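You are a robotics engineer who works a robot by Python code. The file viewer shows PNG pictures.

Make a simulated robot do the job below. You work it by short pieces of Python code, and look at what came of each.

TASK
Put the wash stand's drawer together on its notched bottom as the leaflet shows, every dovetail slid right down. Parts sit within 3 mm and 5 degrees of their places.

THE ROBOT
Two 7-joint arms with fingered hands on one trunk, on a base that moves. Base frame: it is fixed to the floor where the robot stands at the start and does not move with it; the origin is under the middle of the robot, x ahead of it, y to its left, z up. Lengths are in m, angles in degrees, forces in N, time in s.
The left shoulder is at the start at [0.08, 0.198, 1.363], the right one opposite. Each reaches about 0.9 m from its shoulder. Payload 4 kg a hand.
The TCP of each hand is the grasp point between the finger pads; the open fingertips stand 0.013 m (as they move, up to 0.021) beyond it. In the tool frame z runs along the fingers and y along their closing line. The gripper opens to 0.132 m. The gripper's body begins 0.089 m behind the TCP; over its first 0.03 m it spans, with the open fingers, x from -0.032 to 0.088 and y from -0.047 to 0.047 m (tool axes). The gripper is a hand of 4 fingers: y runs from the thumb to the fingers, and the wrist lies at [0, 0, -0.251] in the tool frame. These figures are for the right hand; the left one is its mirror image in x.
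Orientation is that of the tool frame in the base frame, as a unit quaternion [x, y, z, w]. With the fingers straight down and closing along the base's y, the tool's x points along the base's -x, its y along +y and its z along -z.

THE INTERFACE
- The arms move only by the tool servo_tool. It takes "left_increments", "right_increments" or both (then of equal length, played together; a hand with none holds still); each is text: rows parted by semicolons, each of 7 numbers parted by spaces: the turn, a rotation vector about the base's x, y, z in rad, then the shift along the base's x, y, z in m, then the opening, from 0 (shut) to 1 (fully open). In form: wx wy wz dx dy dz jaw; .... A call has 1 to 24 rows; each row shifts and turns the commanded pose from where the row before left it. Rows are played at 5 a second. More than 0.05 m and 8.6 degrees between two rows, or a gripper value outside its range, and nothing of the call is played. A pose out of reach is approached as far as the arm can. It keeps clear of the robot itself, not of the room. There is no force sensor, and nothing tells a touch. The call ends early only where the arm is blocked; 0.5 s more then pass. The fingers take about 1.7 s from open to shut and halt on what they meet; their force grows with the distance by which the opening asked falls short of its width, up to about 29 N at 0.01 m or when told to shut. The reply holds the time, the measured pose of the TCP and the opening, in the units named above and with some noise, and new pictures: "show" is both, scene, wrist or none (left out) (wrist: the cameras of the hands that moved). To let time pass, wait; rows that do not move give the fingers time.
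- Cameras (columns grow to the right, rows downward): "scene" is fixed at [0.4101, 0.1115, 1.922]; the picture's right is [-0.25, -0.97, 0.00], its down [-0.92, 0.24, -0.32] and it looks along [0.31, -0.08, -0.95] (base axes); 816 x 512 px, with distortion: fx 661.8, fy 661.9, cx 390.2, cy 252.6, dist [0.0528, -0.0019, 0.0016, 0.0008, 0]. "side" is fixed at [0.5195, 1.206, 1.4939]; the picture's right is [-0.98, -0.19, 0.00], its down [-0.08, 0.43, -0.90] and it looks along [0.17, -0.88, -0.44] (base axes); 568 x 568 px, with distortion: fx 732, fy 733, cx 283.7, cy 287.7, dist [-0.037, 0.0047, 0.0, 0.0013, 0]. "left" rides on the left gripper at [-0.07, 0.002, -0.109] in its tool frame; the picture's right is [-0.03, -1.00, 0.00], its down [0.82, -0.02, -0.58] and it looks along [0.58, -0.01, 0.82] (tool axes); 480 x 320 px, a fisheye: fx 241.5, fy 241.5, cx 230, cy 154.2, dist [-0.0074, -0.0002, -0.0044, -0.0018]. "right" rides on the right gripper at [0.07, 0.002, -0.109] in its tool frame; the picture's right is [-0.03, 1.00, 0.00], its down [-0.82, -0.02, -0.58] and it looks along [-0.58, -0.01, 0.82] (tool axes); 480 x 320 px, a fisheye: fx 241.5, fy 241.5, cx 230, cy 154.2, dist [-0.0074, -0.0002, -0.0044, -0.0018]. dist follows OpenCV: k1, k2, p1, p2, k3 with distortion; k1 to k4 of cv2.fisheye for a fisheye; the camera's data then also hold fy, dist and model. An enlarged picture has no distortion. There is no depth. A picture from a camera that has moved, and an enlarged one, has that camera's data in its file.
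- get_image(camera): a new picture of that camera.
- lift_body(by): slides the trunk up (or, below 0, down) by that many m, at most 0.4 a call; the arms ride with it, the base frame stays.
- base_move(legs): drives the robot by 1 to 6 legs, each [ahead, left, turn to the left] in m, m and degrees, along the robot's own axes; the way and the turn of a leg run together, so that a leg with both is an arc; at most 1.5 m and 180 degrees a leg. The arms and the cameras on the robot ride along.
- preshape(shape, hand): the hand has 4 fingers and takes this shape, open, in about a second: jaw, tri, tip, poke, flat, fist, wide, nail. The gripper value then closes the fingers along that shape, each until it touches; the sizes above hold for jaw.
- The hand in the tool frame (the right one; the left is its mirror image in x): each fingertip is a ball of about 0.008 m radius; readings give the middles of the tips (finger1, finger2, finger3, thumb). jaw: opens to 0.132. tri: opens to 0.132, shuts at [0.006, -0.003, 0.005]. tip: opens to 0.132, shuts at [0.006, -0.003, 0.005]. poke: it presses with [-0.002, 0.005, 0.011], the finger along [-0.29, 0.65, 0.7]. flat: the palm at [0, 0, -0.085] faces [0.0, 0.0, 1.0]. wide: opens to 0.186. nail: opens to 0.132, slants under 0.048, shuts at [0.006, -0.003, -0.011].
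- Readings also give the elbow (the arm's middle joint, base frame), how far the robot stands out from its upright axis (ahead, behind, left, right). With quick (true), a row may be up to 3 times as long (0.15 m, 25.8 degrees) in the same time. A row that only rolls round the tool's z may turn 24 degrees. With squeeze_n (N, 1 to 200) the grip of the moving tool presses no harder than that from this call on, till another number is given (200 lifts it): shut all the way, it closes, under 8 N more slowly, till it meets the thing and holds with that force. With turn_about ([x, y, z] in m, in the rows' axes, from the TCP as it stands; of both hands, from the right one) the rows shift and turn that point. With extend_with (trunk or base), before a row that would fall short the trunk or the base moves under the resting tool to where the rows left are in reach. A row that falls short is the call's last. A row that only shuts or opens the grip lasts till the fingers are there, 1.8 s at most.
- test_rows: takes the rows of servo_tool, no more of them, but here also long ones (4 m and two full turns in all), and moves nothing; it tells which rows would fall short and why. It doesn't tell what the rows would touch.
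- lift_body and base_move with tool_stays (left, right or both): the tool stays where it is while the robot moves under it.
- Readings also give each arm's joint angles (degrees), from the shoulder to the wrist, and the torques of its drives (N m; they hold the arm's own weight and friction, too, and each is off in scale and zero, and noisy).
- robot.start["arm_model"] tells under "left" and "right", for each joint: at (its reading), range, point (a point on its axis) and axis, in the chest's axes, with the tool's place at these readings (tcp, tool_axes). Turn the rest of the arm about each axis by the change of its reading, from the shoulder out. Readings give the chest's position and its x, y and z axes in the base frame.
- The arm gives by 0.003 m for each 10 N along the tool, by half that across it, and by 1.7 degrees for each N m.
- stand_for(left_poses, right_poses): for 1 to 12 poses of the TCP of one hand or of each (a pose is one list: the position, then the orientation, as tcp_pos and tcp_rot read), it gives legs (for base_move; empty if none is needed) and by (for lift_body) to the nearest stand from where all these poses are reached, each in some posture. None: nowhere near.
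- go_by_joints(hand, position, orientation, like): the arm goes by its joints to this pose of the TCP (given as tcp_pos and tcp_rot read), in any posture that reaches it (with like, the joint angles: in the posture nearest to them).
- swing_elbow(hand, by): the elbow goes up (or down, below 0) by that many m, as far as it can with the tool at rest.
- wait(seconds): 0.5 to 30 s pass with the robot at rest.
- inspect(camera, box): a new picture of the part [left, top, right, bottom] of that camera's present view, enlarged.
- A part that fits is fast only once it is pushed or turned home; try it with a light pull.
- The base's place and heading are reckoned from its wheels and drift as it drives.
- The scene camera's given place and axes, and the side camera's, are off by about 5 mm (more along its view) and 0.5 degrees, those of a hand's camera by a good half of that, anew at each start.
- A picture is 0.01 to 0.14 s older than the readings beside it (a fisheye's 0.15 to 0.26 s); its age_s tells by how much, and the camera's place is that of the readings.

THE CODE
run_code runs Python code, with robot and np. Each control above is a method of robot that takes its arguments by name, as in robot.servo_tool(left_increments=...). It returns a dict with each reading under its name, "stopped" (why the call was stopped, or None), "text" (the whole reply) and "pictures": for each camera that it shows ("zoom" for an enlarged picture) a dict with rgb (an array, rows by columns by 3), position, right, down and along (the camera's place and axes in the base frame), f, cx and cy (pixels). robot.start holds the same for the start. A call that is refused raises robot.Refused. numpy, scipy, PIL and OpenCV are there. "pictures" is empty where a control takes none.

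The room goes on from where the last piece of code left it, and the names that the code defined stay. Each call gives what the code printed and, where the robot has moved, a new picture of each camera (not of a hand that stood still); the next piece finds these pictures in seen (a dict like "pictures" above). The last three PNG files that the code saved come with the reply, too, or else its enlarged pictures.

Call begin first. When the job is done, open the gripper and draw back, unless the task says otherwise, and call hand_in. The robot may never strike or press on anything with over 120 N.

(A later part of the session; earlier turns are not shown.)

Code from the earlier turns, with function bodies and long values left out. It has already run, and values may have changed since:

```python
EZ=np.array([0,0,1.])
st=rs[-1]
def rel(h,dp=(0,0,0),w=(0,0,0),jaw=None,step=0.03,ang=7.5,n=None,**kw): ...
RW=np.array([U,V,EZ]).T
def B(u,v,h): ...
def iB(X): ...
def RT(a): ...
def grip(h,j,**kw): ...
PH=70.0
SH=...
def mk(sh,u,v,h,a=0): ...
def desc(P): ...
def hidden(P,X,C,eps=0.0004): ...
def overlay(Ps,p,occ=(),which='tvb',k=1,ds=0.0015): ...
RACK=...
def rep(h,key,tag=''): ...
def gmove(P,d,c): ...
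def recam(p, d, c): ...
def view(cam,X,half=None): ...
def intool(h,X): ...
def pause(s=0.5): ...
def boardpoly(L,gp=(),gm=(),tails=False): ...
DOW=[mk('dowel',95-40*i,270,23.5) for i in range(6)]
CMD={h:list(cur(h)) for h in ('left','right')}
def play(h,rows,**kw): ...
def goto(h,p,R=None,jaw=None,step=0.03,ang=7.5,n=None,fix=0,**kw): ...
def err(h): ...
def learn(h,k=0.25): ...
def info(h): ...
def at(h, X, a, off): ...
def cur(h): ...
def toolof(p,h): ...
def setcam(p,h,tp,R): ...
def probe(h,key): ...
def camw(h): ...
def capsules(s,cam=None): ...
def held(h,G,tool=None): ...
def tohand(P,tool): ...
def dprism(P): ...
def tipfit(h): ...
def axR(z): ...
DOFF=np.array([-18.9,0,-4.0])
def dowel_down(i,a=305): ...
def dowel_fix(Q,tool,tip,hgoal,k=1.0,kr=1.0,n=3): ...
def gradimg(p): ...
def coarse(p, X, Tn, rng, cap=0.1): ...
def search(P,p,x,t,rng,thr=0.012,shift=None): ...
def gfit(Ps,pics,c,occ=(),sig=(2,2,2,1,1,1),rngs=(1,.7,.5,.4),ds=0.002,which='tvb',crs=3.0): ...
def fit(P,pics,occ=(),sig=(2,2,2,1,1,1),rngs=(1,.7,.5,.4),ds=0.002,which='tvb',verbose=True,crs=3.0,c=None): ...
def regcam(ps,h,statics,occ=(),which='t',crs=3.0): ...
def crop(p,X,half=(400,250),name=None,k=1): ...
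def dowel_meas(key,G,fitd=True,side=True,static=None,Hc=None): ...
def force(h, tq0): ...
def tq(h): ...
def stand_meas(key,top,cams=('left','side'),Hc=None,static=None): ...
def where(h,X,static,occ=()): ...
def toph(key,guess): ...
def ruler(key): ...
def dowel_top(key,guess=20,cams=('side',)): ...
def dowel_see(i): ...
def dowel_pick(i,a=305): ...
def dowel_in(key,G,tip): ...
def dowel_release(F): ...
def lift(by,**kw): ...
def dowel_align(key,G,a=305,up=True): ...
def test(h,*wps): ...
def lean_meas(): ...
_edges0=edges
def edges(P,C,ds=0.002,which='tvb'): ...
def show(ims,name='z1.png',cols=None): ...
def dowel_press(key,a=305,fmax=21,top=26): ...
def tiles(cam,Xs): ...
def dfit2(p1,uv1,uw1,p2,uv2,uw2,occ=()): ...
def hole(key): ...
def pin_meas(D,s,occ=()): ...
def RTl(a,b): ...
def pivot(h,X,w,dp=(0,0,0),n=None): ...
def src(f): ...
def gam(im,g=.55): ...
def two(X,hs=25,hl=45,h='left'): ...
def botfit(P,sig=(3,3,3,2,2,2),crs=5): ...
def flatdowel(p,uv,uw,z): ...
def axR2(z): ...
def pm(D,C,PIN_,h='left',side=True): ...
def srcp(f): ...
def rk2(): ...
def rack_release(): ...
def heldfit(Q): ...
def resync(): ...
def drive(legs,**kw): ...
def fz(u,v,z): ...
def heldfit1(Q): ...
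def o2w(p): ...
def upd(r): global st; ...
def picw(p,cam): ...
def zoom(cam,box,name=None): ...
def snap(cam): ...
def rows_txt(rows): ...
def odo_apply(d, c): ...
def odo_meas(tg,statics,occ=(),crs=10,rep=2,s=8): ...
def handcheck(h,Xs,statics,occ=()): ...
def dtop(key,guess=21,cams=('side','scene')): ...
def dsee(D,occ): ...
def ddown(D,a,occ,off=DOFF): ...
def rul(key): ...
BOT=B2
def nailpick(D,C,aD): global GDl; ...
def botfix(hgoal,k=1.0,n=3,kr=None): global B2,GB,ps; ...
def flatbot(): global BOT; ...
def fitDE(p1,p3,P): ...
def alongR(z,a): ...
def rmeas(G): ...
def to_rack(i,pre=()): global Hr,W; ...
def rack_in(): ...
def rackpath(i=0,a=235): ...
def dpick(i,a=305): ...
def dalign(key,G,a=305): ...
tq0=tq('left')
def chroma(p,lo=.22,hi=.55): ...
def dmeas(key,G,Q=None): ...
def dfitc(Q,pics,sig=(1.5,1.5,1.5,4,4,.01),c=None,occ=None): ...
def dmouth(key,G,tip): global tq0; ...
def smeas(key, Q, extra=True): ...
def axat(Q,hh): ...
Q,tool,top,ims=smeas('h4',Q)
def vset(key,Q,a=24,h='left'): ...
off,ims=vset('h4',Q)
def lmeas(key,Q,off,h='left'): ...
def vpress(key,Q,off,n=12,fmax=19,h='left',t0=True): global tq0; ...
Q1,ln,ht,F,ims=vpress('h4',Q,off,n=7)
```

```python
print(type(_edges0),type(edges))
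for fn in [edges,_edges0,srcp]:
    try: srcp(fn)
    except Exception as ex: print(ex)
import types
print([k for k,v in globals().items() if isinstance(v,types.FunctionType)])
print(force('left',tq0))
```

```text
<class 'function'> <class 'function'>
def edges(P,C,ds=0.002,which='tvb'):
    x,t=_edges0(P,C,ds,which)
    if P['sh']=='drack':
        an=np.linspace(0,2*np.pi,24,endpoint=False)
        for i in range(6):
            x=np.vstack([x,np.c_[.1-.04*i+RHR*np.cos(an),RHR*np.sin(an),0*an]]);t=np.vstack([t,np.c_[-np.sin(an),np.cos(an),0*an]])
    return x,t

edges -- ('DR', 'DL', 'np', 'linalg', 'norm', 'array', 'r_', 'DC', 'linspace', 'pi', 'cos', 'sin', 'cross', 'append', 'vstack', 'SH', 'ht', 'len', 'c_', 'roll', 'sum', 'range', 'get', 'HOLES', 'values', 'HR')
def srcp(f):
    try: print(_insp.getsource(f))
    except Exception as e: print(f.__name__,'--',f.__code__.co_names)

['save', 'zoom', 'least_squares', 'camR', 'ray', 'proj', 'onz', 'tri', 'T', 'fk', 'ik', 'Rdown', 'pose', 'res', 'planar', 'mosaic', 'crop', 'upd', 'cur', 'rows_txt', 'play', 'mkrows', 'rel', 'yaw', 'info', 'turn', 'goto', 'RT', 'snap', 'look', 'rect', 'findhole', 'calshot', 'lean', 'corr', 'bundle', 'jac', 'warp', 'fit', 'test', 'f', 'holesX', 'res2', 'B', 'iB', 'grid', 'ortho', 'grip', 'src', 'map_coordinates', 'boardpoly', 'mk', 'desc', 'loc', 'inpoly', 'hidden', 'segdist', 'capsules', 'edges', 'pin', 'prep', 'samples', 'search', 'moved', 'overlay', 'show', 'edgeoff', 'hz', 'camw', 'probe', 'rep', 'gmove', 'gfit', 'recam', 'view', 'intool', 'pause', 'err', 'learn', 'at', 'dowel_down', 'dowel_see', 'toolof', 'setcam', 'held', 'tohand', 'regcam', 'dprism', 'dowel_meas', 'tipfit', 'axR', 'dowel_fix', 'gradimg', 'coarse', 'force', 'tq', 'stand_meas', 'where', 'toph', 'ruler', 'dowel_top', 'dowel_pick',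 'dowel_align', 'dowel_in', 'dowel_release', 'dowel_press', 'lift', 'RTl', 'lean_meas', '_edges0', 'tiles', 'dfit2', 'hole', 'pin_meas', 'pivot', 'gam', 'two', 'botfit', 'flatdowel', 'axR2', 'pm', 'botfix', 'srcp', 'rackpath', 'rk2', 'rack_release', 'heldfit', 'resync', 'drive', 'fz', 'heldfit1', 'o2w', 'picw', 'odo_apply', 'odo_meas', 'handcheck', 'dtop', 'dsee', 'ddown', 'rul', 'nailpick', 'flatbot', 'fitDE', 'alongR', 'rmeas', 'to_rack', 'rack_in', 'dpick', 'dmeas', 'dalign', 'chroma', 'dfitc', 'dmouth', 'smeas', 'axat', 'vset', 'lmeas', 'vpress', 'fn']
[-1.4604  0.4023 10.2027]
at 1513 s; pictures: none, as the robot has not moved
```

```python
import dis,io,contextlib
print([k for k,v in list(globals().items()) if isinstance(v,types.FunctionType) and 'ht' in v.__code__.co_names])
import linecache
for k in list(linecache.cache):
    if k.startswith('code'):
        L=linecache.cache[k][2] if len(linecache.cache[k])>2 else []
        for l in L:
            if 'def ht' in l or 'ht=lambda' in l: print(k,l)
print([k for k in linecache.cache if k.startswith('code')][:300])
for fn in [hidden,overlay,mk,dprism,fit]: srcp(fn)
print({k:(np.array(v).shape if not isinstance(v,dict) else v) for k,v in SH.items()})
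```

```text
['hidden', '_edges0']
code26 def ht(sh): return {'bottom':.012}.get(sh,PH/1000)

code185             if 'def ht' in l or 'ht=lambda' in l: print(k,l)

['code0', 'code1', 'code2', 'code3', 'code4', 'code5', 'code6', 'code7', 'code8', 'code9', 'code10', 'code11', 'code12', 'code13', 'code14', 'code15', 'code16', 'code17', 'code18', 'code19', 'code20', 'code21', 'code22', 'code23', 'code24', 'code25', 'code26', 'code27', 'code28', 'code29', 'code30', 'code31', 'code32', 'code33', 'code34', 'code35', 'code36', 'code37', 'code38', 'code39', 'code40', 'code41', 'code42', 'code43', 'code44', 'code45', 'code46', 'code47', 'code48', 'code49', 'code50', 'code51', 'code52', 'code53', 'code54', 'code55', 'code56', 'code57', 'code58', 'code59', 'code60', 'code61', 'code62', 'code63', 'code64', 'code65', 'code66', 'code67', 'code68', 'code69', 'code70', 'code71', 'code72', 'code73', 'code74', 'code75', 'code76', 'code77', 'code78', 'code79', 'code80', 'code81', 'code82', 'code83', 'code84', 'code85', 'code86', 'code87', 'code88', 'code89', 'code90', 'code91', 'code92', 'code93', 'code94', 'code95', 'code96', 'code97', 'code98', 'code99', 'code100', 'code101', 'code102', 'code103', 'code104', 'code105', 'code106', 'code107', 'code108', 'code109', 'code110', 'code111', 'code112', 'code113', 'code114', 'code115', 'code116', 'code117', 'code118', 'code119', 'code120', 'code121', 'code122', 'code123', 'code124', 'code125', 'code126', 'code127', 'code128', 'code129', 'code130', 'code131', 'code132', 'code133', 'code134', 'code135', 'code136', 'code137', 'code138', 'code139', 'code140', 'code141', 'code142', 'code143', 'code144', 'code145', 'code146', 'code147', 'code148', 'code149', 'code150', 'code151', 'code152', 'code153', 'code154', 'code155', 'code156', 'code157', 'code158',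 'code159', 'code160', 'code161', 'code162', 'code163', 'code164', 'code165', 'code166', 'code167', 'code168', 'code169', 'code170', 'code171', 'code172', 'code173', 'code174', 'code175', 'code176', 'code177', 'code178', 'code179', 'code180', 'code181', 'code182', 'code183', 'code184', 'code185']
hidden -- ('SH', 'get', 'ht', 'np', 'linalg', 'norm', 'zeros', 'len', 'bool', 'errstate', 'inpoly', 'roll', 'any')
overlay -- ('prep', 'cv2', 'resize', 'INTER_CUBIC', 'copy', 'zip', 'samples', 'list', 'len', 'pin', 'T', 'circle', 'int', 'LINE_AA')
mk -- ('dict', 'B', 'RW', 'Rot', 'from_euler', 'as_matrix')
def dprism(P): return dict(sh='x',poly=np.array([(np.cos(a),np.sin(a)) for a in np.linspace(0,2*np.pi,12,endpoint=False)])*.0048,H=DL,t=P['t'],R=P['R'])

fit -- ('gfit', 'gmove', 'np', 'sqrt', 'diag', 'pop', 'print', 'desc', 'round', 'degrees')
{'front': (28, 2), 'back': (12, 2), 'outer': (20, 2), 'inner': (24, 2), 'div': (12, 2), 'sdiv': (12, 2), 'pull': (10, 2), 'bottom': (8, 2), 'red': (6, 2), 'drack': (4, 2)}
at 1513 s; pictures: none, as the robot has not moved
```

```python
def ht(sh): return {'bottom':.012}.get(sh,PH/1000)
import ast
def srcof(name):
    for i in range(400,-1,-1):
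        k='code%d'%i
        if k in linecache.cache and len(linecache.cache[k])>2:
            txt=''.join(linecache.cache[k][2])
            try: tr=ast.parse(txt)
            except Exception: continue
            for n in reversed(tr.body):
                if isinstance(n,ast.FunctionDef) and n.name==name: return k+': '+ast.get_source_segment(txt,n)
SAFE={k:v for k,v in globals().items() if isinstance(v,types.FunctionType)}
def chk(): 
    bad=[k for k in SAFE if not callable(globals().get(k))]
    if bad: print('overwritten',bad)
for n in ['mk','desc','loc','boardpoly','hidden','capsules','prep','samples','search','gfit','gmove','fit','overlay','show','regcam','toolof','setcam','held','tohand','view','zoom','snap','crop','where','pin']:
    print(srcof(n))
```

```text
None
None
None
code30: def boardpoly(L,gp=(),gm=(),tails=False):
    t=TH/2;P=[(-L/2,-t)]
    for g in sorted(gm): P+=[(g-4.08,-t),(g-5.48,-t+6.32),(g+5.48,-t+6.32),(g+4.08,-t)]
    P+=[(L/2,-t)]
    if tails: P+=[(L/2,-3.45),(L/2+5.95,-4.85),(L/2+5.95,4.85),(L/2,3.45)]
    P+=[(L/2,t)]
    for g in sorted(gp)[::-1]: P+=[(g+4.08,t),(g+5.48,t-6.32),(g-5.48,t-6.32),(g-4.08,t)]
    P+=[(-L/2,t)]
    if tails: P+=[(-L/2,3.45),(-L/2-5.95,4.85),(-L/2-5.95,-4.85),(-L/2,-3.45)]
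    return np.array(P)/1000
None
code36: def capsules(s,cam=None):
    out=[]
    for h in ('left','right'):
        p=np.array(s[h+'_tcp_pos'])+MOUNT[h]['b'];R=Rot.from_quat(s[h+'_tcp_rot']).as_matrix();f=lambda x,y,z:p+R@np.array([x,y,z])
        for tx,ty,tz in s[h+'_fingertips']:
            g=np.sign(ty) or 1;w=abs(ty)
            k2=f(tx,g*(0.022+0.7*w),-0.013);k1=f(tx,g*(0.050+0.25*w),-0.045)
            out+=[(f(tx,ty,tz),k2,0.0098),(k2,k1,0.0125),(k1,f(tx,g*0.035,-0.09),0.014)]
        if cam!=h:
            sx=1 if h=='right' else -1
            out+=[(f(0,-.015,-.115),f(0,.015,-.115),0.042),(f(0,0,-.12),f(0,0,-.27),0.05),(f(0,0,-.14),f(sx*.075,0,-.12),0.022),(f(0,0,-.26),np.array(s[h+'_elbow']),0.06)]
    return out
code27: def prep(p):
    if 'Rm' not in p or not np.allclose(p['Rm'][:,2],p['along'],atol=1e-3): p['Rm']=camR(p)
    if 'g' not in p: p['g']=cv2.GaussianBlur(p['rgb'].astype(np.float32)/130,(0,0),0.8)
    return p
None
None
None
None
code17: def fit(use):
    def res(x):
        X={k:np.r_[x[2*i:2*i+2],x[12]] for i,k in enumerate(HK)};out=[]
        for o in obs:
            dq=x[19:26]*use[0]+x[26:33]*dirs[o['i']]*use[1]
            q=corr(warp(o['p'],o['tcp'][0],o['J'][0]@dq,o['J'][1]@dq),x[13:19]);oo,d=ray(q,o['uv']);R=camR(q)
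            dc=d@R;dc=dc/dc[2];dc[:2]*=(1+x[33]*use[2]);d=R@dc;d/=np.linalg.norm(d)
            e=(X[o['k']]-oo);e=e-d*(e@d);out+=[e@R[:,0],e@R[:,1]]
        return np.r_[np.array(out)*1000,x[19:34]*20]
    x0=np.r_[np.ravel([W(*HOLES[k],0)[:2] for k in HK]),.828,np.zeros(6+15)]
    r=least_squares(res,x0,x_scale=0.001)
    print(use,'rms',np.sqrt(np.mean(r.fun[:-15]**2)),'z',r.x[12],'corr',r.x[13:16]*1000,np.degrees(r.x[16:19]));print('   off',np.degrees(r.x[19:26]),'play',np.degrees(r.x[26:33]),r.x[33])
    return r
None
code68: def show(ims,name='z1.png',cols=None):
    H=max(i.shape[0] for i in ims);Wd=max(i.shape[1] for i in ims);cols=cols or len(ims)
    ims=[np.pad(i,((0,H-i.shape[0]),(0,Wd-i.shape[1]),(0,0))) for i in ims]
    while len(ims)%cols: ims.append(np.zeros_like(ims[0]))
    im=np.vstack([np.hstack(ims[i:i+cols]) for i in range(0,len(ims),cols)]);k=min(1,1900/max(im.shape[:2]))
    if k<1: im=cv2.resize(im,None,fx=k,fy=k,interpolation=cv2.INTER_AREA)
    Image.fromarray(im).save(name)
code36: def regcam(ps,h,statics,occ=(),rngs=(2,1.2,.6,.4),which='t'):
    tp,R=toolof(ps[0],h);c=tp-0.1*R[:,2]
    d,cov,inl=gfit(statics,ps,c,occ=occ,sig=(.6,.6,.6,.15,.15,.15),rngs=rngs,which=which,ds=0.0015)
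    return [recam(p,d,c) for p in ps],d,inl
code34: def toolof(p,h):
    R=camR(p)@MOUNT[h]['R'].T;return np.array(p['position'])-R@MOUNT[h]['t'],R
code34: def setcam(p,h,tp,R):
    q=dict(p);q['position']=tp+R@MOUNT[h]['t'];R2=R@MOUNT[h]['R'];q['right'],q['down'],q['along']=R2.T;q['Rm']=R2;return q
code36: def held(h,G,tool=None):
    tp,R=tool or cur(h);P=dict(G);P['t']=tp+R@G['t'];P['R']=R@G['R'];return P
code36: def tohand(P,tool):
    tp,R=tool;G={k:v for k,v in P.items() if k not in('M','cov')};G['t']=R.T@(P['t']-tp);G['R']=R.T@P['R'];return G
None
code143: def zoom(cam,box,name=None):
    p=picw(robot.inspect(camera=cam,box=box)['pictures']['zoom'],cam)
    if name: save(p,name)
    return p
code143: def snap(cam): return picw(robot.get_image(camera=cam)['pictures'][cam],cam)
code10: def crop(p,X,half=(400,250),name=None,k=1):
    u,v=proj(p,X)[0];l=int(u-half[0]);t=int(v-half[1])
    M=np.array([[k,0,-k*l],[0,k,-k*t]],float)
    q=dict(p);q.update(rgb=cv2.warpAffine(p['rgb'],M,(int(2*half[0]*k),int(2*half[1]*k)),flags=cv2.INTER_CUBIC),f=p['f']*k,cx=(p['cx']-l)*k,cy=(p['cy']-t)*k)
    if name: save(q,name)
    return q
code49: def where(h,X,static,occ=()):
    p=view(h,X,60);(p,),d,inl=regcam([p],h,static,occ=occ);tool=toolof(p,h);return tool,p,inl
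None
at 1513 s; pictures: none, as the robot has not moved
```

```python
for n in ['play','mkrows','rows_txt','cur','pause','learn','resync','info','test','lift','drive','grip','RT','RTl','alongR','pivot','tq','jac','dfitc','chroma','dowel_fix','ddown','flatbot','odo_meas','odo_apply','handcheck','two','gam','ortho','hole']:
    print(srcof(n))
print(PH)
for k in SH: print(k,np.round(np.array(SH[k])*1000,2).tolist())
for k in RACK: print(k,desc(RACK[k]))
```

```text
rows=[]
    for p,R in wps:
        rows.append(list(Rot.from_matrix(R@R0.T).as_rotvec())+list(np.array(p)-p0)+[JAW[h]]);p0,R0=np.array(p),R
    r=robot.test_rows(**{h+'_increments':rows_txt(rows)});t=r['text'].split('\n')[0];print('test',h,np.round(iB(p0)*1000),t);return 'every row' in t
code54: def lift(by,**kw):
    z0=st['chest position'][2];upd(robot.lift_body(by=by,**kw));pause();dz=st['chest position'][2]-z0
    for h in CMD:
        if kw.get('tool_stays') not in (h,'both'): CMD[h][0]=CMD[h][0]+[0,0,dz]
        learn(h,.4)
    print('trunk',st['chest position'][2])
code135: def drive(legs,**kw):
    r=upd(robot.base_move(legs=legs,**kw));resync();print('base',st['robot x, y, heading'],np.round(iB(np.array(st['chest position'])),4),'out',st['stands out']);return r
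code25: def grip(h,j,**kw):
    r=play(h,[[0,0,0,0,0,0,j]],**kw);return r
code22: def RT(a): return Rdown(a+THD)
code83: def RTl(a,b): return RT(a)@Rot.from_euler('y',b,degrees=True).as_matrix()
code158: def alongR(z,a):
    w=np.cross(EZ,z);return Rot.from_rotvec(w/np.linalg.norm(w)*np.arcsin(np.linalg.norm(w))).as_matrix()@RT(a)
code85: def pivot(h,X,w,dp=(0,0,0),n=None):
    Rw=Rot.from_rotvec(w).as_matrix();p0=CMD[h][0];return rel(h,Rw@(p0-X)+X-p0+np.array(dp),w,n=n)
code44: def tq(h): return np.array(st[h+'_joint torques'])
code17: def jac(h,q):
    m=AM[h];R=np.eye(3);t=np.zeros(3);ps=[];axs=[]
    for i in range(7):
        a=np.array(m['axis'][i]);a=a/np.linalg.norm(a);p=np.array(m['point'][i])
        ps.append(R@p+t);axs.append(R@a)
        Ri=Rot.from_rotvec(a*np.radians(q[i]-m['at'][i])).as_matrix()
        t=t+R@(p-Ri@p);R=R@Ri
    X=R@np.array(m['tcp'])+t
    Jw=RC@np.array(axs).T;Jv=RC@np.array([np.cross(a,X-p) for a,p in zip(axs,ps)]).T
    return Jv,Jw
code175: def dfitc(Q,pics,sig=(1.5,1.5,1.5,4,4,.01),c=None,occ=None):
    cp=[chroma(p) for p in pics];occ=[BOT] if occ is None else occ
    for cr,rg in ((2,(1.6,1.6,1.6)),(0,(1.6,1.2,1.0))):
        Q=fit(Q,cp,occ=occ,sig=sig,verbose=False,crs=cr,c=loc(Q,0,0,-15) if c is None else c,rngs=rg)
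    return Q
code173: def chroma(p,lo=.22,hi=.55):
    x=cv2.GaussianBlur(p['rgb'].astype(np.float32),(0,0),.8)+4;gb=np.log(x[...,1]/x[...,2]);rg=np.log(x[...,0]/x[...,1])
    f=gb+np.minimum(rg,.22)*.5-np.clip(rg-.32,0,1)*1.5
    q={k:v for k,v in p.items() if k not in('g','gx','gy')};q['rgb']=np.repeat((100+np.clip((f-lo)/(hi-lo),0,1)*120).astype(np.uint8)[...,None],3,2);return q
code42: def dowel_fix(Q,tool,tip,hgoal,k=1.0,kr=1.0,n=3):
    z=Q['R'][:,2];w=np.cross(z,EZ)*kr;tp=loc(Q,0,0,-30);Rw=Rot.from_rotvec(w).as_matrix()
    dp=(Rw@(tool[0]-tp)+tp-tool[0])+RW@np.array([-tip[0]*k,-tip[1]*k,hgoal-tip[2]])/1000
    rel('left',dp,w,n=n);pause()
code148: def ddown(D,a,occ,off=DOFF):
    goto('left',*at('left',D['t']+[0,0,.035],a,off));pause();learn('left',.15)
    goto('left',*at('left',D['t'],a,off),step=0.008);pause();learn('left',.15);info('left')
    for k in range(6):
        p,Q,e=dsee(D,occ);d=e-off;d[2]=0
        if abs(d[0])<.35 and abs(d[1])<.7: break
        rel('left',CMD['left'][1]@d/1000*.8);pause()
    return p,Q,e
code157: def flatbot():
    global BOT
    P,ps=botfit(BOT0,crs=2,sig=(1,1,.1,.02,.02,.5));BOT=mk('bottom',*iB(P['t'])[:2]*1000,0,np.degrees(np.arctan2(*(P['R'][:,0]@RW)[1::-1])));return ps
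code143: def odo_meas(tg,statics,occ=(),crs=10,rep=2,s=8):
    ps=[]
    for k in range(rep):
        for h,X in tg:
            p=view(h,X,50);q=setcam(p,h,*CMD[h]);ps.append(q)
    d,cov,inl=gfit(statics,ps,O,occ=occ,sig=(s,s,1,.1,.1,.6),which='t',ds=.0015,crs=crs);print('seems moved',np.round(d[:3]*1000,2),np.round(np.degrees(d[3:]),3),inl)
    return d,ps
code143: def odo_apply(d,c):
    # the world seemed moved by d about c
    Rw=Rot.from_rotvec(EZ*d[5]).as_matrix().T;dt=RW@np.r_[d[:2],0];f=lambda p:c+Rw@(p-c-dt)
    ODO['t']=f(ODO['t']);ODO['R']=Rw@ODO['R']
    for h in CMD: CMD[h][0]=f(CMD[h][0]);CMD[h][1]=Rw@CMD[h][1]
    pause()
code144: def handcheck(h,Xs,statics,occ=()):
    ps=[setcam(view(h,X,50),h,*CMD[h]) for X in Xs];tp,R=CMD[h];c=tp-.1*R[:,2]
    d,cov,inl=gfit(statics,ps,c,occ=occ,sig=(2,2,2,.5,.5,.5),which='t',ds=.0015,crs=3);t,Rt=toolof(recam(ps[0],d,c),h)
    print(h,'true-cmd',np.round((t-tp)@RW*1000,2),np.round(np.degrees(Rot.from_matrix(Rt@R.T).as_rotvec()@RW),2),inl);return t,Rt
code89: def two(X,hs=25,hl=45,h='left'):
    a=view('side',X,hs);b=view(h,X,hl)
    return [cv2.resize(gam(q['rgb']),(600,600),interpolation=cv2.INTER_CUBIC) for q in (a,b)]
code88: def gam(im,g=.55): return (255*(im/255.)**g).astype(np.uint8)
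code22: def ortho(p,u,v,h,half,res,name=None,step=0.01):
    im,_=rect(p,B(u,v,h),half,res);im=grid(im,B(u,v,h),half,res,step)
    if name: Image.fromarray(im).save(name)
    return im
code79: def hole(key): return loc(BOT,HOLES[key][0]*1000,HOLES[key][1]*1000,0)
70.0
front [[-185.92, -7.38], [-86.08, -7.38], [-87.48, -1.06], [-76.52, -1.06], [-77.92, -7.38], [77.92, -7.38], [76.52, -1.06], [87.48, -1.06], [86.08, -7.38], [185.92, -7.38], [185.92, 7.38], [176.58, 7.38], [177.98, 1.06], [167.02, 1.06], [168.42, 7.38], [49.08, 7.38], [50.48, 1.06], [39.52, 1.06], [40.92, 7.38], [-40.92, 7.38], [-39.52, 1.06], [-50.48, 1.06], [-49.08, 7.38], [-168.42, 7.38], [-167.02, 1.06], [-177.98, 1.06], [-176.58, 7.38], [-185.92, 7.38]]
back [[-77.1, -7.38], [-67.83, -7.38], [-69.23, -1.06], [-58.27, -1.06], [-59.67, -7.38], [59.67, -7.38], [58.27, -1.06], [69.23, -1.06], [67.83, -7.38], [77.1, -7.38], [77.1, 7.38], [-77.1, 7.38]]
outer [[-114.55, -7.38], [114.55, -7.38], [114.55, -3.45], [120.5, -4.85], [120.5, 4.85], [114.55, 3.45], [114.55, 7.38], [59.08, 7.38], [60.48, 1.06], [49.52, 1.06], [50.92, 7.38], [-50.92, 7.38], [-49.52, 1.06], [-60.48, 1.06], [-59.08, 7.38], [-114.55, 7.38], [-114.55, 3.45], [-120.5, 4.85], [-120.5, -4.85], [-114.55, -3.45]]
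inner [[-114.55, -7.38], [-59.08, -7.38], [-60.48, -1.06], [-49.52, -1.06], [-50.92, -7.38], [50.92, -7.38], [49.52, -1.06], [60.48, -1.06], [59.08, -7.38], [114.55, -7.38], [114.55, -3.45], [120.5, -4.85], [120.5, 4.85], [114.55, 3.45], [114.55, 7.38], [4.08, 7.38], [5.48, 1.06], [-5.48, 1.06], [-4.08, 7.38], [-114.55, 7.38], [-114.55, 3.45], [-120.5, 4.85], [-120.5, -4.85], [-114.55, -3.45]]
div [[-55.8, -7.38], [55.8, -7.38], [55.8, -3.45], [61.75, -4.85], [61.75, 4.85], [55.8, 3.45], [55.8, 7.38], [-55.8, 7.38], [-55.8, 3.45], [-61.75, 4.85], [-61.75, -4.85], [-55.8, -3.45]]
sdiv [[-37.05, -7.38], [37.05, -7.38], [37.05, -3.45], [43.0, -4.85], [43.0, 4.85], [37.05, 3.45], [37.05, 7.38], [-37.05, 7.38], [-37.05, 3.45], [-43.0, 4.85], [-43.0, -4.85], [-37.05, -3.45]]
pull [[-19.6, -11.8], [-14.0, -11.8], [0.0, -6.8], [0.0, -3.4], [6.0, -4.8], [6.0, 4.8], [0.0, 3.4], [0.0, 6.8], [-14.0, 11.8], [-19.6, 11.8]]
bottom [[-130.0, -186.0], [130.0, -186.0], [130.0, -31.6], [7.5, -31.6], [7.5, 31.6], [130.0, 31.6], [130.0, 186.0], [-130.0, 186.0]]
red [[85.0, 186.5], [130.5, 186.5], [130.5, 140.5], [142.5, 140.5], [142.5, 198.5], [85.0, 198.5]]
drack [[-116.0, -16.0], [116.0, -16.0], [116.0, 16.0], [-116.0, 16.0]]
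front top uvh [ 205.08 -200.07   63.98] yaw -89.99 zlean(u,v) -0.17 0.00
b1 top uvh [-49.99 347.02  64.16] yaw -0.01 zlean(u,v) 0.03 0.25
b2 top uvh [-50.02 403.02  64.13] yaw -0.01 zlean(u,v) 0.03 0.37
w1 top uvh [  -5.04 -271.95   64.08] yaw 0.03 zlean(u,v) -0.03 0.29
w2 top uvh [  -5.08 -324.01   64.09] yaw 0.02 zlean(u,v) -0.02 0.30
w3 top uvh [  -5.08 -376.01   64.1 ] yaw 0.02 zlean(u,v) -0.02 0.38
w4 top uvh [  -5.05 -428.05   64.09] yaw 0.01 zlean(u,v) -0.02 0.47
d1 top uvh [279.   -89.93  64.  ] yaw -90.15 zlean(u,v) -0.12 0.13
d2 top uvh [331.05 -89.95  64.04] yaw -90.16 zlean(u,v) -0.51 0.16
d3 top uvh [ 279.   -249.96   64.05] yaw -90.10 zlean(u,v) -0.19 0.11
d4 top uvh [ 331.06 -250.02   63.99] yaw -90.12 zlean(u,v) -0.33 0.14
sd top uvh [ 285.07 -390.1    64.02] yaw -90.05 zlean(u,v) -0.24 0.12
p1 top uvh [124.87 339.95  64.02] yaw -0.44 zlean(u,v) 0.00 0.16
p2 top uvh [124.87 409.88  63.96] yaw -0.57 zlean(u,v) -0.05 0.13
at 1513 s; pictures: none, as the robot has not moved
```

```python
def srcof(name):
    for i in range(400,-1,-1):
        k='code%d'%i
        if k in linecache.cache and len(linecache.cache[k])>2:
            L=''.join(linecache.cache[k][2]).split('\n')
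            idx=[j for j,l in enumerate(L) if l.startswith('def %s('%name)]
            if idx:
                j=idx[-1];out=[L[j]]
                for l in L[j+1:]:
                    if l.startswith((' ','\t')): out.append(l)
                    else: break
                return k+': '+'\n'.join(out)
for n in ['mk','desc','loc','hidden','samples','search','gfit','gmove','fit','overlay','view','pin','edges','recam','coarse']:
    print(srcof(n),globals()[n].__code__.co_filename,globals()[n].__code__.co_firstlineno)
```

```text
code26: def mk(sh,u,v,h,a=0): return dict(sh=sh,t=B(u/1000,v/1000,h/1000),R=RW@Rot.from_euler('z',a,degrees=True).as_matrix()) <string> 22
code26: def desc(P):
    R=RW.T@P['R'];z=R[:,2];t=iB(P['t'])*1000
    return 'top uvh %s yaw %.2f zlean(u,v) %.2f %.2f'%(np.round(t,2),np.degrees(np.arctan2(R[1,0],R[0,0])),np.degrees(z[0]),np.degrees(z[1])) <string> 23
code26: def loc(P,x,y,z): return P['t']+P['R']@np.array([x,y,z])/1000 <string> 26
code26: def hidden(P,X,C,eps=0.0004):
    poly=P['poly'] if 'poly' in P else SH[P['sh']];H=P.get('H') or ht(P['sh'])
    x=(X-P['t'])@P['R'];c=(C-P['t'])@P['R'];d=c-x;L=np.linalg.norm(d,axis=1);d=d/L[:,None];hid=np.zeros(len(X),bool)
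    with np.errstate(all='ignore'):
        for z in (0,-H):
            s=(z-x[:,2])/d[:,2];q=x+d*s[:,None];hid|=(s>eps)&(s<L)&inpoly(poly,q[:,0],q[:,1])
        a=poly;e=np.roll(poly,-1,0)-poly
        den=d[:,0,None]*e[:,1]-d[:,1,None]*e[:,0];wx=a[:,0]-x[:,0,None];wy=a[:,1]-x[:,1,None]
        s=(wx*e[:,1]-wy*e[:,0])/den;t=(wx*d[:,1,None]-wy*d[:,0,None])/den;z=x[:,2,None]+s*d[:,2,None]
        hid|=((s>eps)&(s<L[:,None])&(t>=0)&(t<=1)&(z<0)&(z>-H)).any(1)
    return hid <string> 32
code26: def samples(P,p,occ=(),ds=0.002,which='tvb'):
    C=np.array(p['position']);x,t=edges(P,C,ds,which);X=P['t']+x@P['R'].T
    uv,z=pin(p,X);H,Wd=p['rgb'].shape[:2];k=(z>0.02)&(uv[:,0]>6)&(uv[:,0]<Wd-7)&(uv[:,1]>6)&(uv[:,1]<H-7)
    x,t,X=x[k],t[k],X[k];k=np.ones(len(x),bool)
    if not len(x): return x,t
    if P['sh']!='dowel': k&=~hidden(P,X,C)
    for Q in occ:
        if Q is not P and Q['sh']!='dowel': k&=~hidden(Q,X,C,0.0008)
    for a,b,r in p.get('caps',()): k&=segdist(X,C,a,b)>r
    return x[k],t[k] <string> 101
code43: def search(P,p,x,t,rng,thr=0.012,shift=None):
    X=P['t']+x@P['R'].T;uv,z=pin(p,X);tv=pin(p,X+0.001*t@P['R'].T)[0]-uv;ln=np.linalg.norm(tv,axis=1);tv/=ln[:,None];nv=np.c_[-tv[:,1],tv[:,0]]
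    if shift is not None: uv=uv+shift
    sc=p['f']/z;R_=int(np.ceil(max(rng*sc.max(),2.5)))+3;s=np.arange(-R_,R_+.01,0.5);tt=np.array([-1,-.5,0,.5,1])[None]*np.clip(ln*(0.7 if P['sh'] not in('dowel','bottom') else .3),1,4)[:,None]
    q=uv[:,None,None,:]+s[None,:,None,None]*nv[:,None,None,:]+tt[:,None,:,None]*tv[:,None,None,:]
    pr=np.stack([map_coordinates(p['g'][...,c],[q[...,1],q[...,0]],order=1,mode='nearest').mean(2) for c in range(3)],-1)
    g=np.linalg.norm(pr[:,2:]-pr[:,:-2],axis=2)/np.sqrt(3);s=s[1:-1]
    pk=np.zeros_like(g,bool);pk[:,1:-1]=(g[:,1:-1]>=g[:,:-2])&(g[:,1:-1]>g[:,2:])
    lim=np.maximum(rng*sc,2.5)[:,None];score=np.where(pk&(abs(s)[None]<=lim)&(g>thr),np.minimum(g,0.25)*np.exp(-0.5*(s[None]/lim*1.2)**2),0)
    k=score.argmax(1);i=np.arange(len(k));ok=score[i,k]>0;k=np.clip(k,1,len(s)-2)
    a,b,c=g[i,k-1],g[i,k],g[i,k+1];off=s[k]+0.5*np.clip(0.5*(a-c)/np.minimum(a-2*b+c,-1e-9),-1,1)
    return uv+off[:,None]*nv,nv,sc,ok,np.clip(b/0.05,0.2,1) <string> 14
code43: def gfit(Ps,pics,c,occ=(),sig=(2,2,2,1,1,1),rngs=(1,.7,.5,.4),ds=0.002,which='tvb',crs=3.0):
    sg=np.r_[np.array(sig[:3])/1000,np.radians(sig[3:])];d=np.zeros(6);pics=[prep(p) for p in pics];occ=[Q for Q in occ if not any(Q is P for P in Ps)]
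    for ii,rng in enumerate(rngs):
        Qs=[gmove(P,d,c) for P in Ps];M=[]
        for p in pics:
            S=[(P,Q)+samples(Q,p,occ+Qs,ds if P['sh']!='dowel' else 0.0007,P.get('which',which)) for P,Q in zip(Ps,Qs)];S=[s for s in S if len(s[2])>1]
            if not S: continue
            sh=coarse(p,np.vstack([Q['t']+x@Q['R'].T for P,Q,x,t in S]),np.vstack([t@Q['R'].T for P,Q,x,t in S]),crs/1000) if (ii==0 and crs) else None
            for P,Q,x,t in S:
                m,nv,sc,ok,w=search(Q,p,x,t,rng/1000,shift=sh)
                if ok.any(): M.append((p,P['t']+x[ok]@P['R'].T,m[ok],nv[ok],sc[ok],w[ok],len(x)))
        if not M: return d,np.diag(sg**2),[]
        def rs(d):
            Rw=Rot.from_rotvec(RW@d[3:6]).as_matrix();return [((pin(p,c+RW@d[:3]+(X-c)@Rw.T)[0]-m)*nv).sum(1)/sc*1000 for p,X,m,nv,sc,w,_ in M]
        wv=np.concatenate([m_[5] for m_ in M])
        for cs in ([3,1,.5,.3,.25,.25] if ii==0 else [max(rng*0.25,0.12)]*5):
            r0=np.concatenate(rs(d));J=np.array([(np.concatenate(rs(d+np.eye(6)[k]*1e-5))-r0)/1e-5 for k in range(6)]).T
            w=wv/(1+(r0/cs)**2)/0.3**2;A=J.T@(J*w[:,None])+np.diag(1/sg**2);d=d-np.linalg.solve(A,J.T@(w*r0)+d/sg**2)
    return d,np.linalg.inv(A),['%d/%d'%((abs(r_)<0.2).sum(),m_[6]) for m_,r_ in zip(M,rs(d))] <string> 26
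code30: def gmove(P,d,c):
    Q=dict(P);Rw=Rot.from_rotvec(RW@d[3:6]).as_matrix();Q['t']=c+RW@d[:3]+Rw@(P['t']-c);Q['R']=Rw@P['R'];return Q <string> 2
code43: def fit(P,pics,occ=(),sig=(2,2,2,1,1,1),rngs=(1,.7,.5,.4),ds=0.002,which='tvb',verbose=True,crs=3.0,c=None):
    c=P['t'] if c is None else c
    d,cov,inl=gfit([P],pics,c,occ,sig,rngs,ds,which,crs);Q=gmove(P,d,c);Q['inl']=inl;Q['cov']=cov;sd=np.sqrt(np.diag(cov));Q.pop('M',None)
    if verbose: print(P['sh'],desc(Q),'| sd',np.round(sd[:3]*1000,2),np.round(np.degrees(sd[3:]),2),'| in',inl)
    return Q <string> 45
code26: def overlay(Ps,p,occ=(),which='tvb',k=1,ds=0.0015):
    p=prep(p);im=cv2.resize(p['rgb'],None,fx=k,fy=k,interpolation=cv2.INTER_CUBIC) if k!=1 else p['rgb'].copy()
    for P,col in zip(Ps,[(0,255,255),(255,0,255),(0,255,0),(255,255,0)]*5):
        x,t=samples(P,p,list(occ)+list(Ps),ds,which)
        if len(x):
            for u,v in pin(p,P['t']+x@P['R'].T)[0]: cv2.circle(im,(int(((u+.5)*k-.5)*16),int(((v+.5)*k-.5)*16)),12,col,-1,cv2.LINE_AA,4)
    return im <string> 141
code30: def view(cam,X,half=None):
    if cam in ('left','right'): p=hz(cam,X,half or 40,corr(camw(cam),CC[cam]))
    else: p=corr(look(cam,X,half or (68 if cam=='scene' else 47),base=S0c if cam=='scene' else D0c),CC[cam])
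    p['caps']=capsules(st,cam);p['cam']=cam;return p <string> 27
code26: def pin(p,X):
    c=(X-p['position'])@p['Rm'];return c[:,:2]/c[:,2:3]*p['f']+[p['cx'],p['cy']],c[:,2] <string> 95
code67: def edges(P,C,ds=0.002,which='tvb'):
    x,t=_edges0(P,C,ds,which)
    if P['sh']=='drack':
        an=np.linspace(0,2*np.pi,24,endpoint=False)
        for i in range(6):
            x=np.vstack([x,np.c_[.1-.04*i+RHR*np.cos(an),RHR*np.sin(an),0*an]]);t=np.vstack([t,np.c_[-np.sin(an),np.cos(an),0*an]])
    return x,t code67 2
code30: def recam(p,d,c):
    # the world seemed moved by d about c: move the camera the other way
    Rw=Rot.from_rotvec(RW@d[3:6]).as_matrix();q=dict(p);q['position']=c+Rw.T@(np.array(p['position'])-c-RW@d[:3]);R2=Rw.T@camR(p)
    q['right'],q['down'],q['along']=R2.T;q['Rm']=R2
    if 'caps' in p: q['caps']=[(c+Rw.T@(a-c-RW@d[:3]),c+Rw.T@(b-c-RW@d[:3]),r) for a,b,r in p['caps']]
    return q <string> 21
code43: def coarse(p,X,Tn,rng,cap=0.10):
    # best common picture shift for edge points X with tangents Tn
    gradimg(p);uv,z=pin(p,X);tv=pin(p,X+0.001*Tn)[0]-uv;tv/=np.linalg.norm(tv,axis=1)[:,None];nv=np.c_[-tv[:,1],tv[:,0]]
    ang=np.arctan2(nv[:,1],nv[:,0])%np.pi;dd=np.abs((ang[:,None]-ang[None]+np.pi/2)%np.pi-np.pi/2);w=1/np.sqrt((dd<0.3).sum(1))
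    R_=int(np.ceil(rng*p['f']/np.median(z)));s=np.arange(-R_,R_+1);H,Wd=p['g'].shape[:2];S=np.zeros((len(s),len(s)))
    for (u,v),n_,ww in zip(np.round(uv).astype(int),nv,w):
        ys=np.clip(v+s,0,H-1);xs=np.clip(u+s,0,Wd-1);ix=np.ix_(ys,xs)
        S+=ww*np.sqrt(np.minimum(np.linalg.norm(p['gx'][ix]*n_[0]+p['gy'][ix]*n_[1],axis=2)/1.732,cap))
    S=S/w.sum()*(1-0.10*(s[:,None]**2+s[None]**2)/R_**2);i,j=np.unravel_index(S.argmax(),S.shape);return np.array([s[j],s[i]],float) <string> 5
at 1513 s; pictures: none, as the robot has not moved
```

```python
for n in ['play','mkrows','rows_txt','cur','pause','learn','resync','info','test']:
    print(srcof(n),globals()[n].__code__.co_filename,globals()[n].__code__.co_firstlineno)
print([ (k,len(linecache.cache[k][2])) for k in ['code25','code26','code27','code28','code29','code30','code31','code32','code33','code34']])
```

```text
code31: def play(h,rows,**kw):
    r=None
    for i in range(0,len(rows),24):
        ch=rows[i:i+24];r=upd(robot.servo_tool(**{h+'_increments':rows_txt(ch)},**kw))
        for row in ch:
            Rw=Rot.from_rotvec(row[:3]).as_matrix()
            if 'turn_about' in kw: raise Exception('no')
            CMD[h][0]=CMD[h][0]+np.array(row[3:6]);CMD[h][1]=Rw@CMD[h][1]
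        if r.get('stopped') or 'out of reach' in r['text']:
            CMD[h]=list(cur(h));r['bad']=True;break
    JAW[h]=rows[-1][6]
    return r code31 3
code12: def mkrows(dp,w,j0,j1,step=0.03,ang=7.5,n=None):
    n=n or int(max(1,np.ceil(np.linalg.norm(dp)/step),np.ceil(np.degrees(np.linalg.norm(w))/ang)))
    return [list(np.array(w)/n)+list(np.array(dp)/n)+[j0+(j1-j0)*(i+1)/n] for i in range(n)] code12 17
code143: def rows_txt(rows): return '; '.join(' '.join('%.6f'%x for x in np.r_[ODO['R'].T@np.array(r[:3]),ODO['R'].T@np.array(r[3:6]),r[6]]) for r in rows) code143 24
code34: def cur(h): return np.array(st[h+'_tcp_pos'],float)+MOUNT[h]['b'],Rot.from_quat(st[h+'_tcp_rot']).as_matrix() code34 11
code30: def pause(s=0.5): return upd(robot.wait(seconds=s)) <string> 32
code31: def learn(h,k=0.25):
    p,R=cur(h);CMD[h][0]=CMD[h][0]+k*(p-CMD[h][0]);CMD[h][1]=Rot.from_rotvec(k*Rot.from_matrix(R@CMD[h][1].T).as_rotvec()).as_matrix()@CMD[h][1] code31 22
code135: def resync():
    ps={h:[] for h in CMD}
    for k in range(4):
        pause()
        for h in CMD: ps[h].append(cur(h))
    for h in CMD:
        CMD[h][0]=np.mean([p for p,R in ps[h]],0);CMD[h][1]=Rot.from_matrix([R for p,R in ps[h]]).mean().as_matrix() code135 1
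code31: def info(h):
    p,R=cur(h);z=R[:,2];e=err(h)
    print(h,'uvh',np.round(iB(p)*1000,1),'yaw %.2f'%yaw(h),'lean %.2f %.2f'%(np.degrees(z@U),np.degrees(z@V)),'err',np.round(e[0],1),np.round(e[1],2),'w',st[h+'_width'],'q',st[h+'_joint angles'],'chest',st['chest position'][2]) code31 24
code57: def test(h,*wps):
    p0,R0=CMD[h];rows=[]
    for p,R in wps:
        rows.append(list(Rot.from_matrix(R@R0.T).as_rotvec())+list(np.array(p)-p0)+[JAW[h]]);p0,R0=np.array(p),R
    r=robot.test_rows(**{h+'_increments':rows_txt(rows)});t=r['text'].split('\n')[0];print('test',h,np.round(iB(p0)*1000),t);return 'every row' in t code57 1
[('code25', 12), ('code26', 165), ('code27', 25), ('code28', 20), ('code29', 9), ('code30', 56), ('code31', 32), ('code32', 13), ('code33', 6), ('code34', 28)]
at 1513 s; pictures: none, as the robot has not moved
```

```python
Q1,ln,hV,ims=lmeas('h4',Q1,off);print(ln,hV)
if np.hypot(*ln)<4:
    Q1,ln,hV,F,i2=vpress('h4',Q1,off,n=4,t0=False);ims+=i2
show(ims,cols=6)
```

```text
[ 2.0022 -2.2058] 21.05601845252081
F [-1.5  0.7 10.4] lean [ 1.8 -3.3] V h 20.8 cmd 29.5 ['22/35', '44/45'] [0. 0.]
F [-1.1  0.9 12.6] lean [ 2.6 -7.2] V h 20.5 cmd 28.0 ['15/23', '39/40'] [-0.4  0.6]
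at 1515 s; pictures: scene, side, z1.png
```

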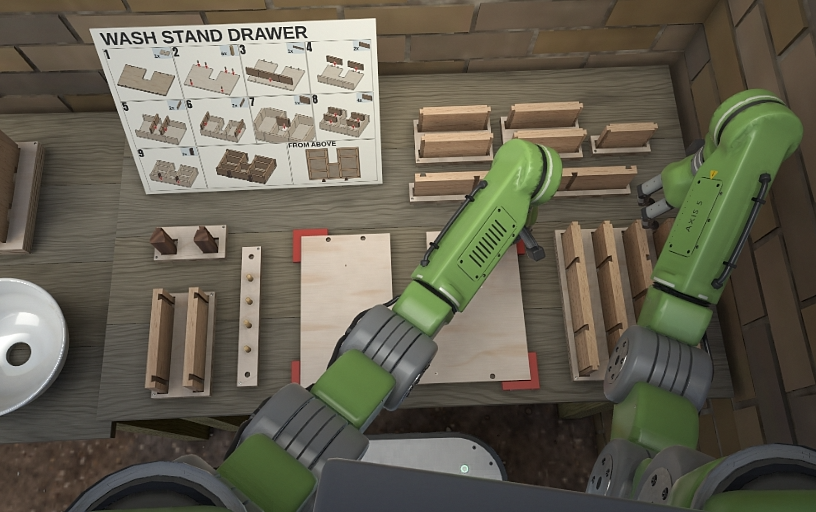

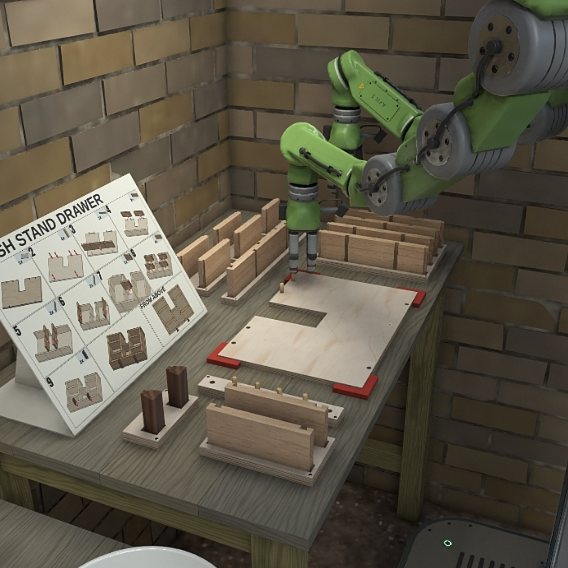

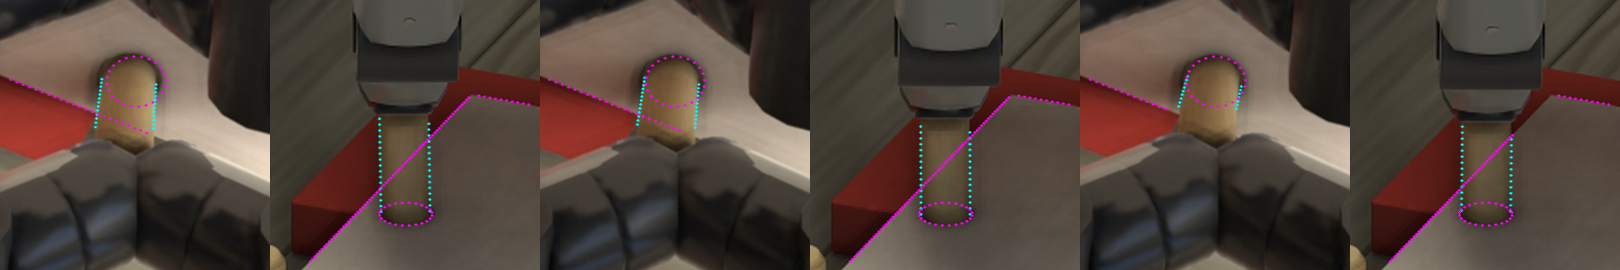

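```python
rel('left',EZ*.012,step=.002);pause();print(force('left',tq0))
rel('left',EZ*.008,step=.004);pause()
Q1['t']=hole('h4')+Q1['R'][:,2]*.020;Q1['R']=RW.copy();Q1['t']=hole('h4')+[0,0,.02];Q1.pop('which',None)
Q1,tool,top,ims=smeas('h4',Q1);Q2,i2=dtop('h4');show(ims+i2)
```

```text
[-0.3688  0.6112  0.6962]
h4 top [ 0.08 -1.   19.15] lean [-0.3 -0.7] ['37/42'] ['42/56', '66/68'] intool [18.9  1.5 28.2]
h4 top [-0.16 -0.06 19.86] zlean [-0.1 -0. ] ['64/70']
at 1518 s; pictures: scene, left, side, z1.png
```

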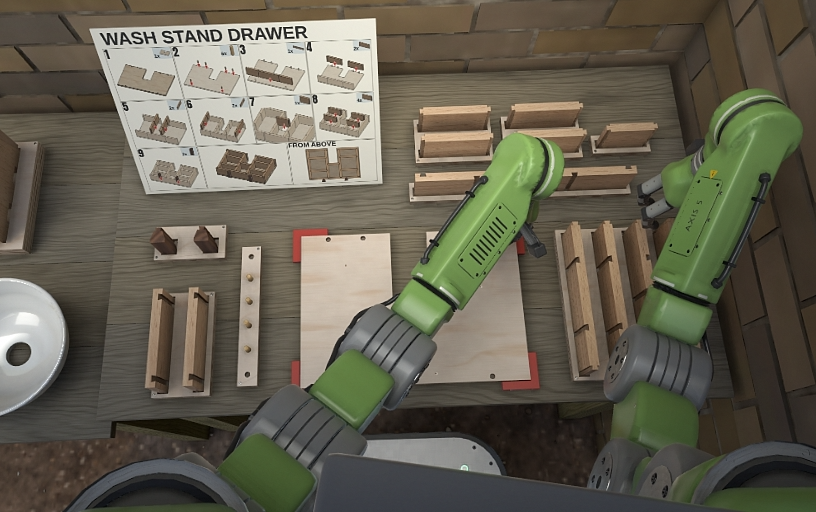

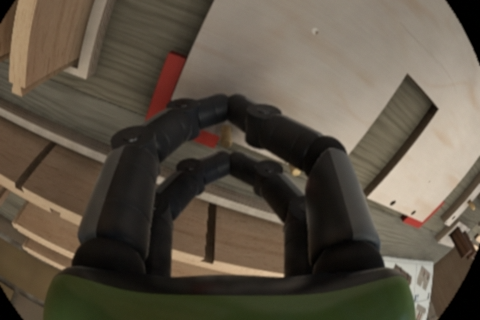

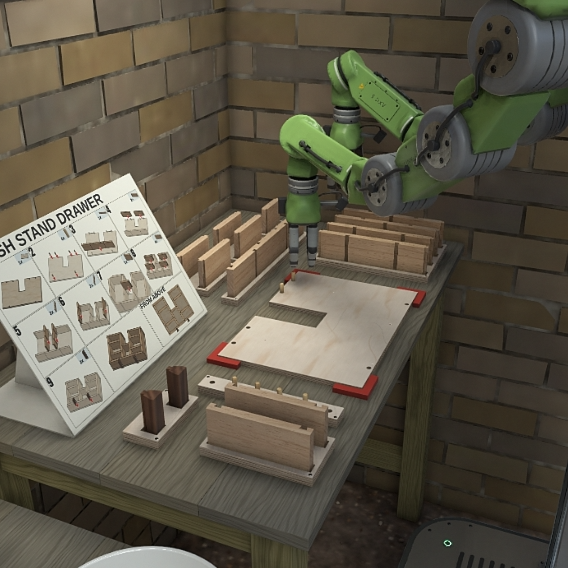

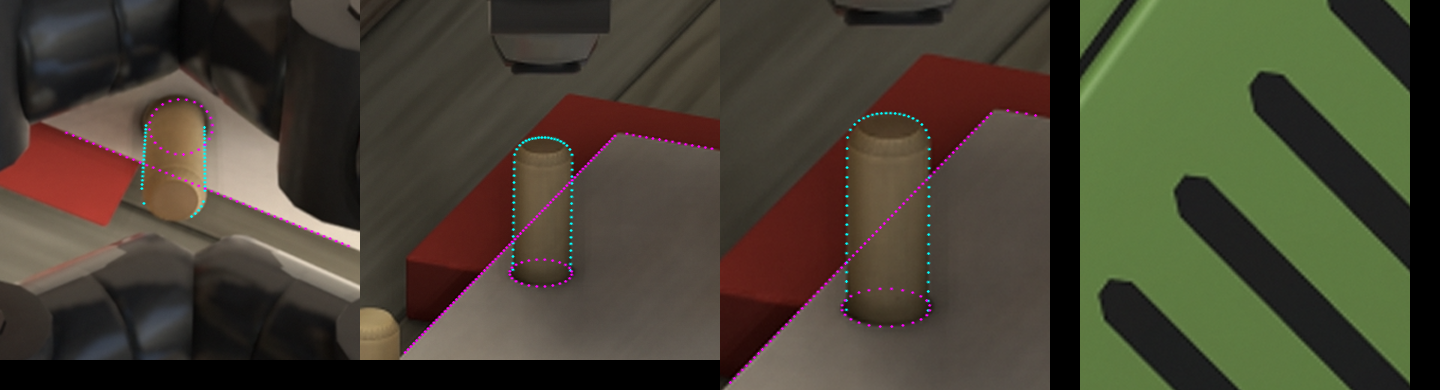

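```python
for i in range(175,182):
    txt=''.join(linecache.cache['code%d'%i][2]);L=txt.split('\n');out=[];skip=False
    for l in L:
        if l.startswith('def '): skip=True;continue
        if skip and l.startswith(' '): continue
        skip=False;out.append(l)
    print('##',i);print('\n'.join(out))
print(srcof('dsee'));print(DOFF)
for i in DOW: print(i,desc(DOW[i]))
```

```text
## 175
for dd in ([0,0,0,0,0,0],[0,0,0,-.05,0,0],[0,0,.001,.03,.03,0],[0,.001,-.001,-.05,-.03,0]):
    Q2=dfitc(gmove(Q,np.array(dd,float),loc(Q,0,0,-15)),[pl2,q]);print(np.round((loc(Q2,0,0,-30)-Hc)@RW*1000,2),np.round((Q2['t']-Hc)@RW*1000,2),np.round(np.degrees((Q2['R'][:,2]@RW)[:2]),1),Q2['inl'])
show([overlay([Q2,BOT],crop(chroma(x),loc(Q,0,0,-15),(hw,hw),k=300/hw),which='t',ds=.001) for x,hw in ((pl2,130),(q,130))],'z1.png',cols=2)
## 176
Q,tool,tip,ims=dmeas('h4',G);G=tohand(Q,tool)
G,Q,tip,F,ims=dmouth('h4',G,tip);show(ims[0::2]+ims[1::2],'z1.png',cols=len(ims)//2)
## 177
print(st['left_fingertips']);rel('left',jaw=.12,n=4);grip('left',.13);pause();print(st['left_fingertips'])
rel('left',EZ*.007,n=2);pause()
Q,tool,top,ims=smeas('h4',Q);show(ims,'z1.png',cols=2)
## 178
Hc=hole('h4');R=CMD['left'][1]
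c=(axat(Q,19)-tool[0])@tool[1]*1000;print(c)
rel('left',R@np.array([c[0]-1,c[1],c[2]-5])/1000,n=3);grip('left',0,squeeze_n=200);pause();print(st['left_fingertips'])
Q,tool,top,ims=smeas('h4',Q)
for k in range(7):
    o=(axat(Q,19)-Hc)@RW*1000;c=(axat(Q,19)-tool[0])@tool[1]*1000
    if np.hypot(*top[:2])<.7 or top[:2]@(R[:,0]@RW)[:2]<.3: break
    gap=max(7.0-c[0],0);mv=-R[:,0]*gap-RW@np.r_[o[:2],0]*.55+R[:,1]*c[1]*.5*(gap>1)
    rel('left',mv/1000,n=2);pause();Q,tool,top,i1=smeas('h4',Q);ims+=i1
show(ims[0::2]+ims[1::2],'z1.png',cols=len(ims)//2)
## 179
rel('left',R[:,0]*.004,n=2);grip('left',.2);rel('left',EZ*.03,n=3);goto('left',*at('left',Hc+[0,0,.048],330,[-14,0,13]),n=3);pause()
Q=dict(sh='dowel',t=Hc+[0,0,.0275],R=RW);Q,tool,top,ims=smeas('h4',Q);Q,tool,top,ims=smeas('h4',Q);show(ims,'z1.png',cols=2)
## 180
off,ims=vset('h4',Q);show(ims,'z1.png',cols=2)
## 181
Q1,ln,ht,F,ims=vpress('h4',Q,off,n=7);show(ims[0::2]+ims[1::2],'z1.png',cols=len(ims)//2)
code148: def dsee(D,occ):
    p=view('left',D['t']-[0,0,.008]);Q=fit(D,[p],occ=occ,sig=(2,2,.7,.3,.3,.01),verbose=False,crs=3)
    tp,R=toolof(p,'left');e=(Q['t']-tp)@R*1000;print('dowel top in tool',np.round(e,2),Q['inl'])
    return p,Q,e
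[-18.9   0.   -4. ]
Traceback (most recent call last):
  File "code192", line 9, in <module>
    for i in DOW: print(i,desc(DOW[i]))
                               ~~~^^^
TypeError: list indices must be integers or slices, not dict
at 1518 s; pictures: none, as the robot has not moved
```

```python
for i in range(6): print(i,desc(DOW[i]))
rel('left',EZ*.07,step=.02);grip('left',.2)
goto('left',B(.06,.10,.12),RT(330));pause();info('left')
G=dpick(1,305);G,tip,ims=dalign('h2',G,305);show(ims)
```

```text
0 top uvh [ 94.56 269.32  23.28] yaw -0.00 zlean(u,v) 0.32 0.21
1 top uvh [ 54.67 269.43  23.29] yaw 0.00 zlean(u,v) -0.06 0.67
2 top uvh [ 14.66 269.52  23.3 ] yaw -0.00 zlean(u,v) 0.09 0.23
3 top uvh [-22.83 271.46  23.42] yaw -0.24 zlean(u,v) 5.78 4.80
4 top uvh [-65.47 269.14  23.17] yaw -0.01 zlean(u,v) -0.66 -1.23
5 top uvh [-105.   270.    23.5] yaw 0.00 zlean(u,v) 0.00 0.00
left uvh [ 59.4  99.2 118.1] yaw 329.87 lean 0.11 -0.02 err [-0.6 -0.8 -1.9] [-0.02 -0.11 -0.13] w 0.0261 q [-13.8, -15.0, 57.7, 71.8, 116.4, 151.9, 10.7] chest 1.3687
left uvh [ 66.8 252.5  18.2] yaw 304.71 lean -0.36 0.02 err [ 1.1 -1.2 -0.9] [ 0.02  0.31 -0.25] w 0.0262 q [9.1, -12.6, 45.0, 68.1, 135.9, 125.4, -17.9] chest 1.3687999999999998
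dowel top in tool [-20.36   0.19  -4.67] ['56/67']
dowel top in tool [-19.19   0.06  -5.03] ['52/67']
tips [-0.0181, 0.0121, 0.0033] [-0.018, -0.0067, 0.0049]
left uvh [135.7  64.   35.7] yaw 304.80 lean -0.04 -0.11 err [ 0.4  0.1 -0.3] [-0.11  0.04 -0.2 ] w 0.0013 q [-15.4, 8.6, 33.6, 57.7, 136.8, 124.1, 7.4] chest 1.3683
h2 tip [ 1.29  0.84 11.42] top [-0.06 -0.16 41.38] lean [-2.6 -1.9] ['47/48'] ['26/32', '38/64'] intool [-18.1   3.2  -5.3]
h2 tip [ 1.38  0.69 11.34] top [-0.03 -0.19 41.3 ] lean [-2.7 -1.7] ['46/48'] ['24/30', '48/64'] intool [-18.1   3.2  -5.2]
h2 tip [ 0.71 -0.65  3.83] top [-0.81 -1.09 33.79] lean [-2.9 -0.8] ['48/50'] ['22/34', '46/62'] intool [-18.4   3.9  -5.2]
h2 tip [ 0.8  -0.87  3.75] top [-0.7  -1.14 33.71] lean [-2.9 -0.5] ['49/50'] ['24/33', '47/61'] intool [-18.3   3.9  -5.1]
h2 tip [-0.5   0.55  3.83] top [-1.87 -0.21 33.78] lean [-2.6 -1.5] ['47/47'] ['23/34', '40/63'] intool [-18.4   4.   -5.4]
h2 tip [-1.37  2.42  4.91] top [-2.01  0.02 34.8 ] lean [-1.2 -4.6] ['45/45'] ['41/44', '41/65'] intool [-18.8   4.   -6.5]
h2 tip [-0.84  1.98  3.9 ] top [-0.97 -1.86 33.66] lean [-0.2 -7.3] ['38/43'] ['34/46', '43/69'] intool [-19.2   3.9  -7.6]
at 1544 s; pictures: scene, left, side, z1.png
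```

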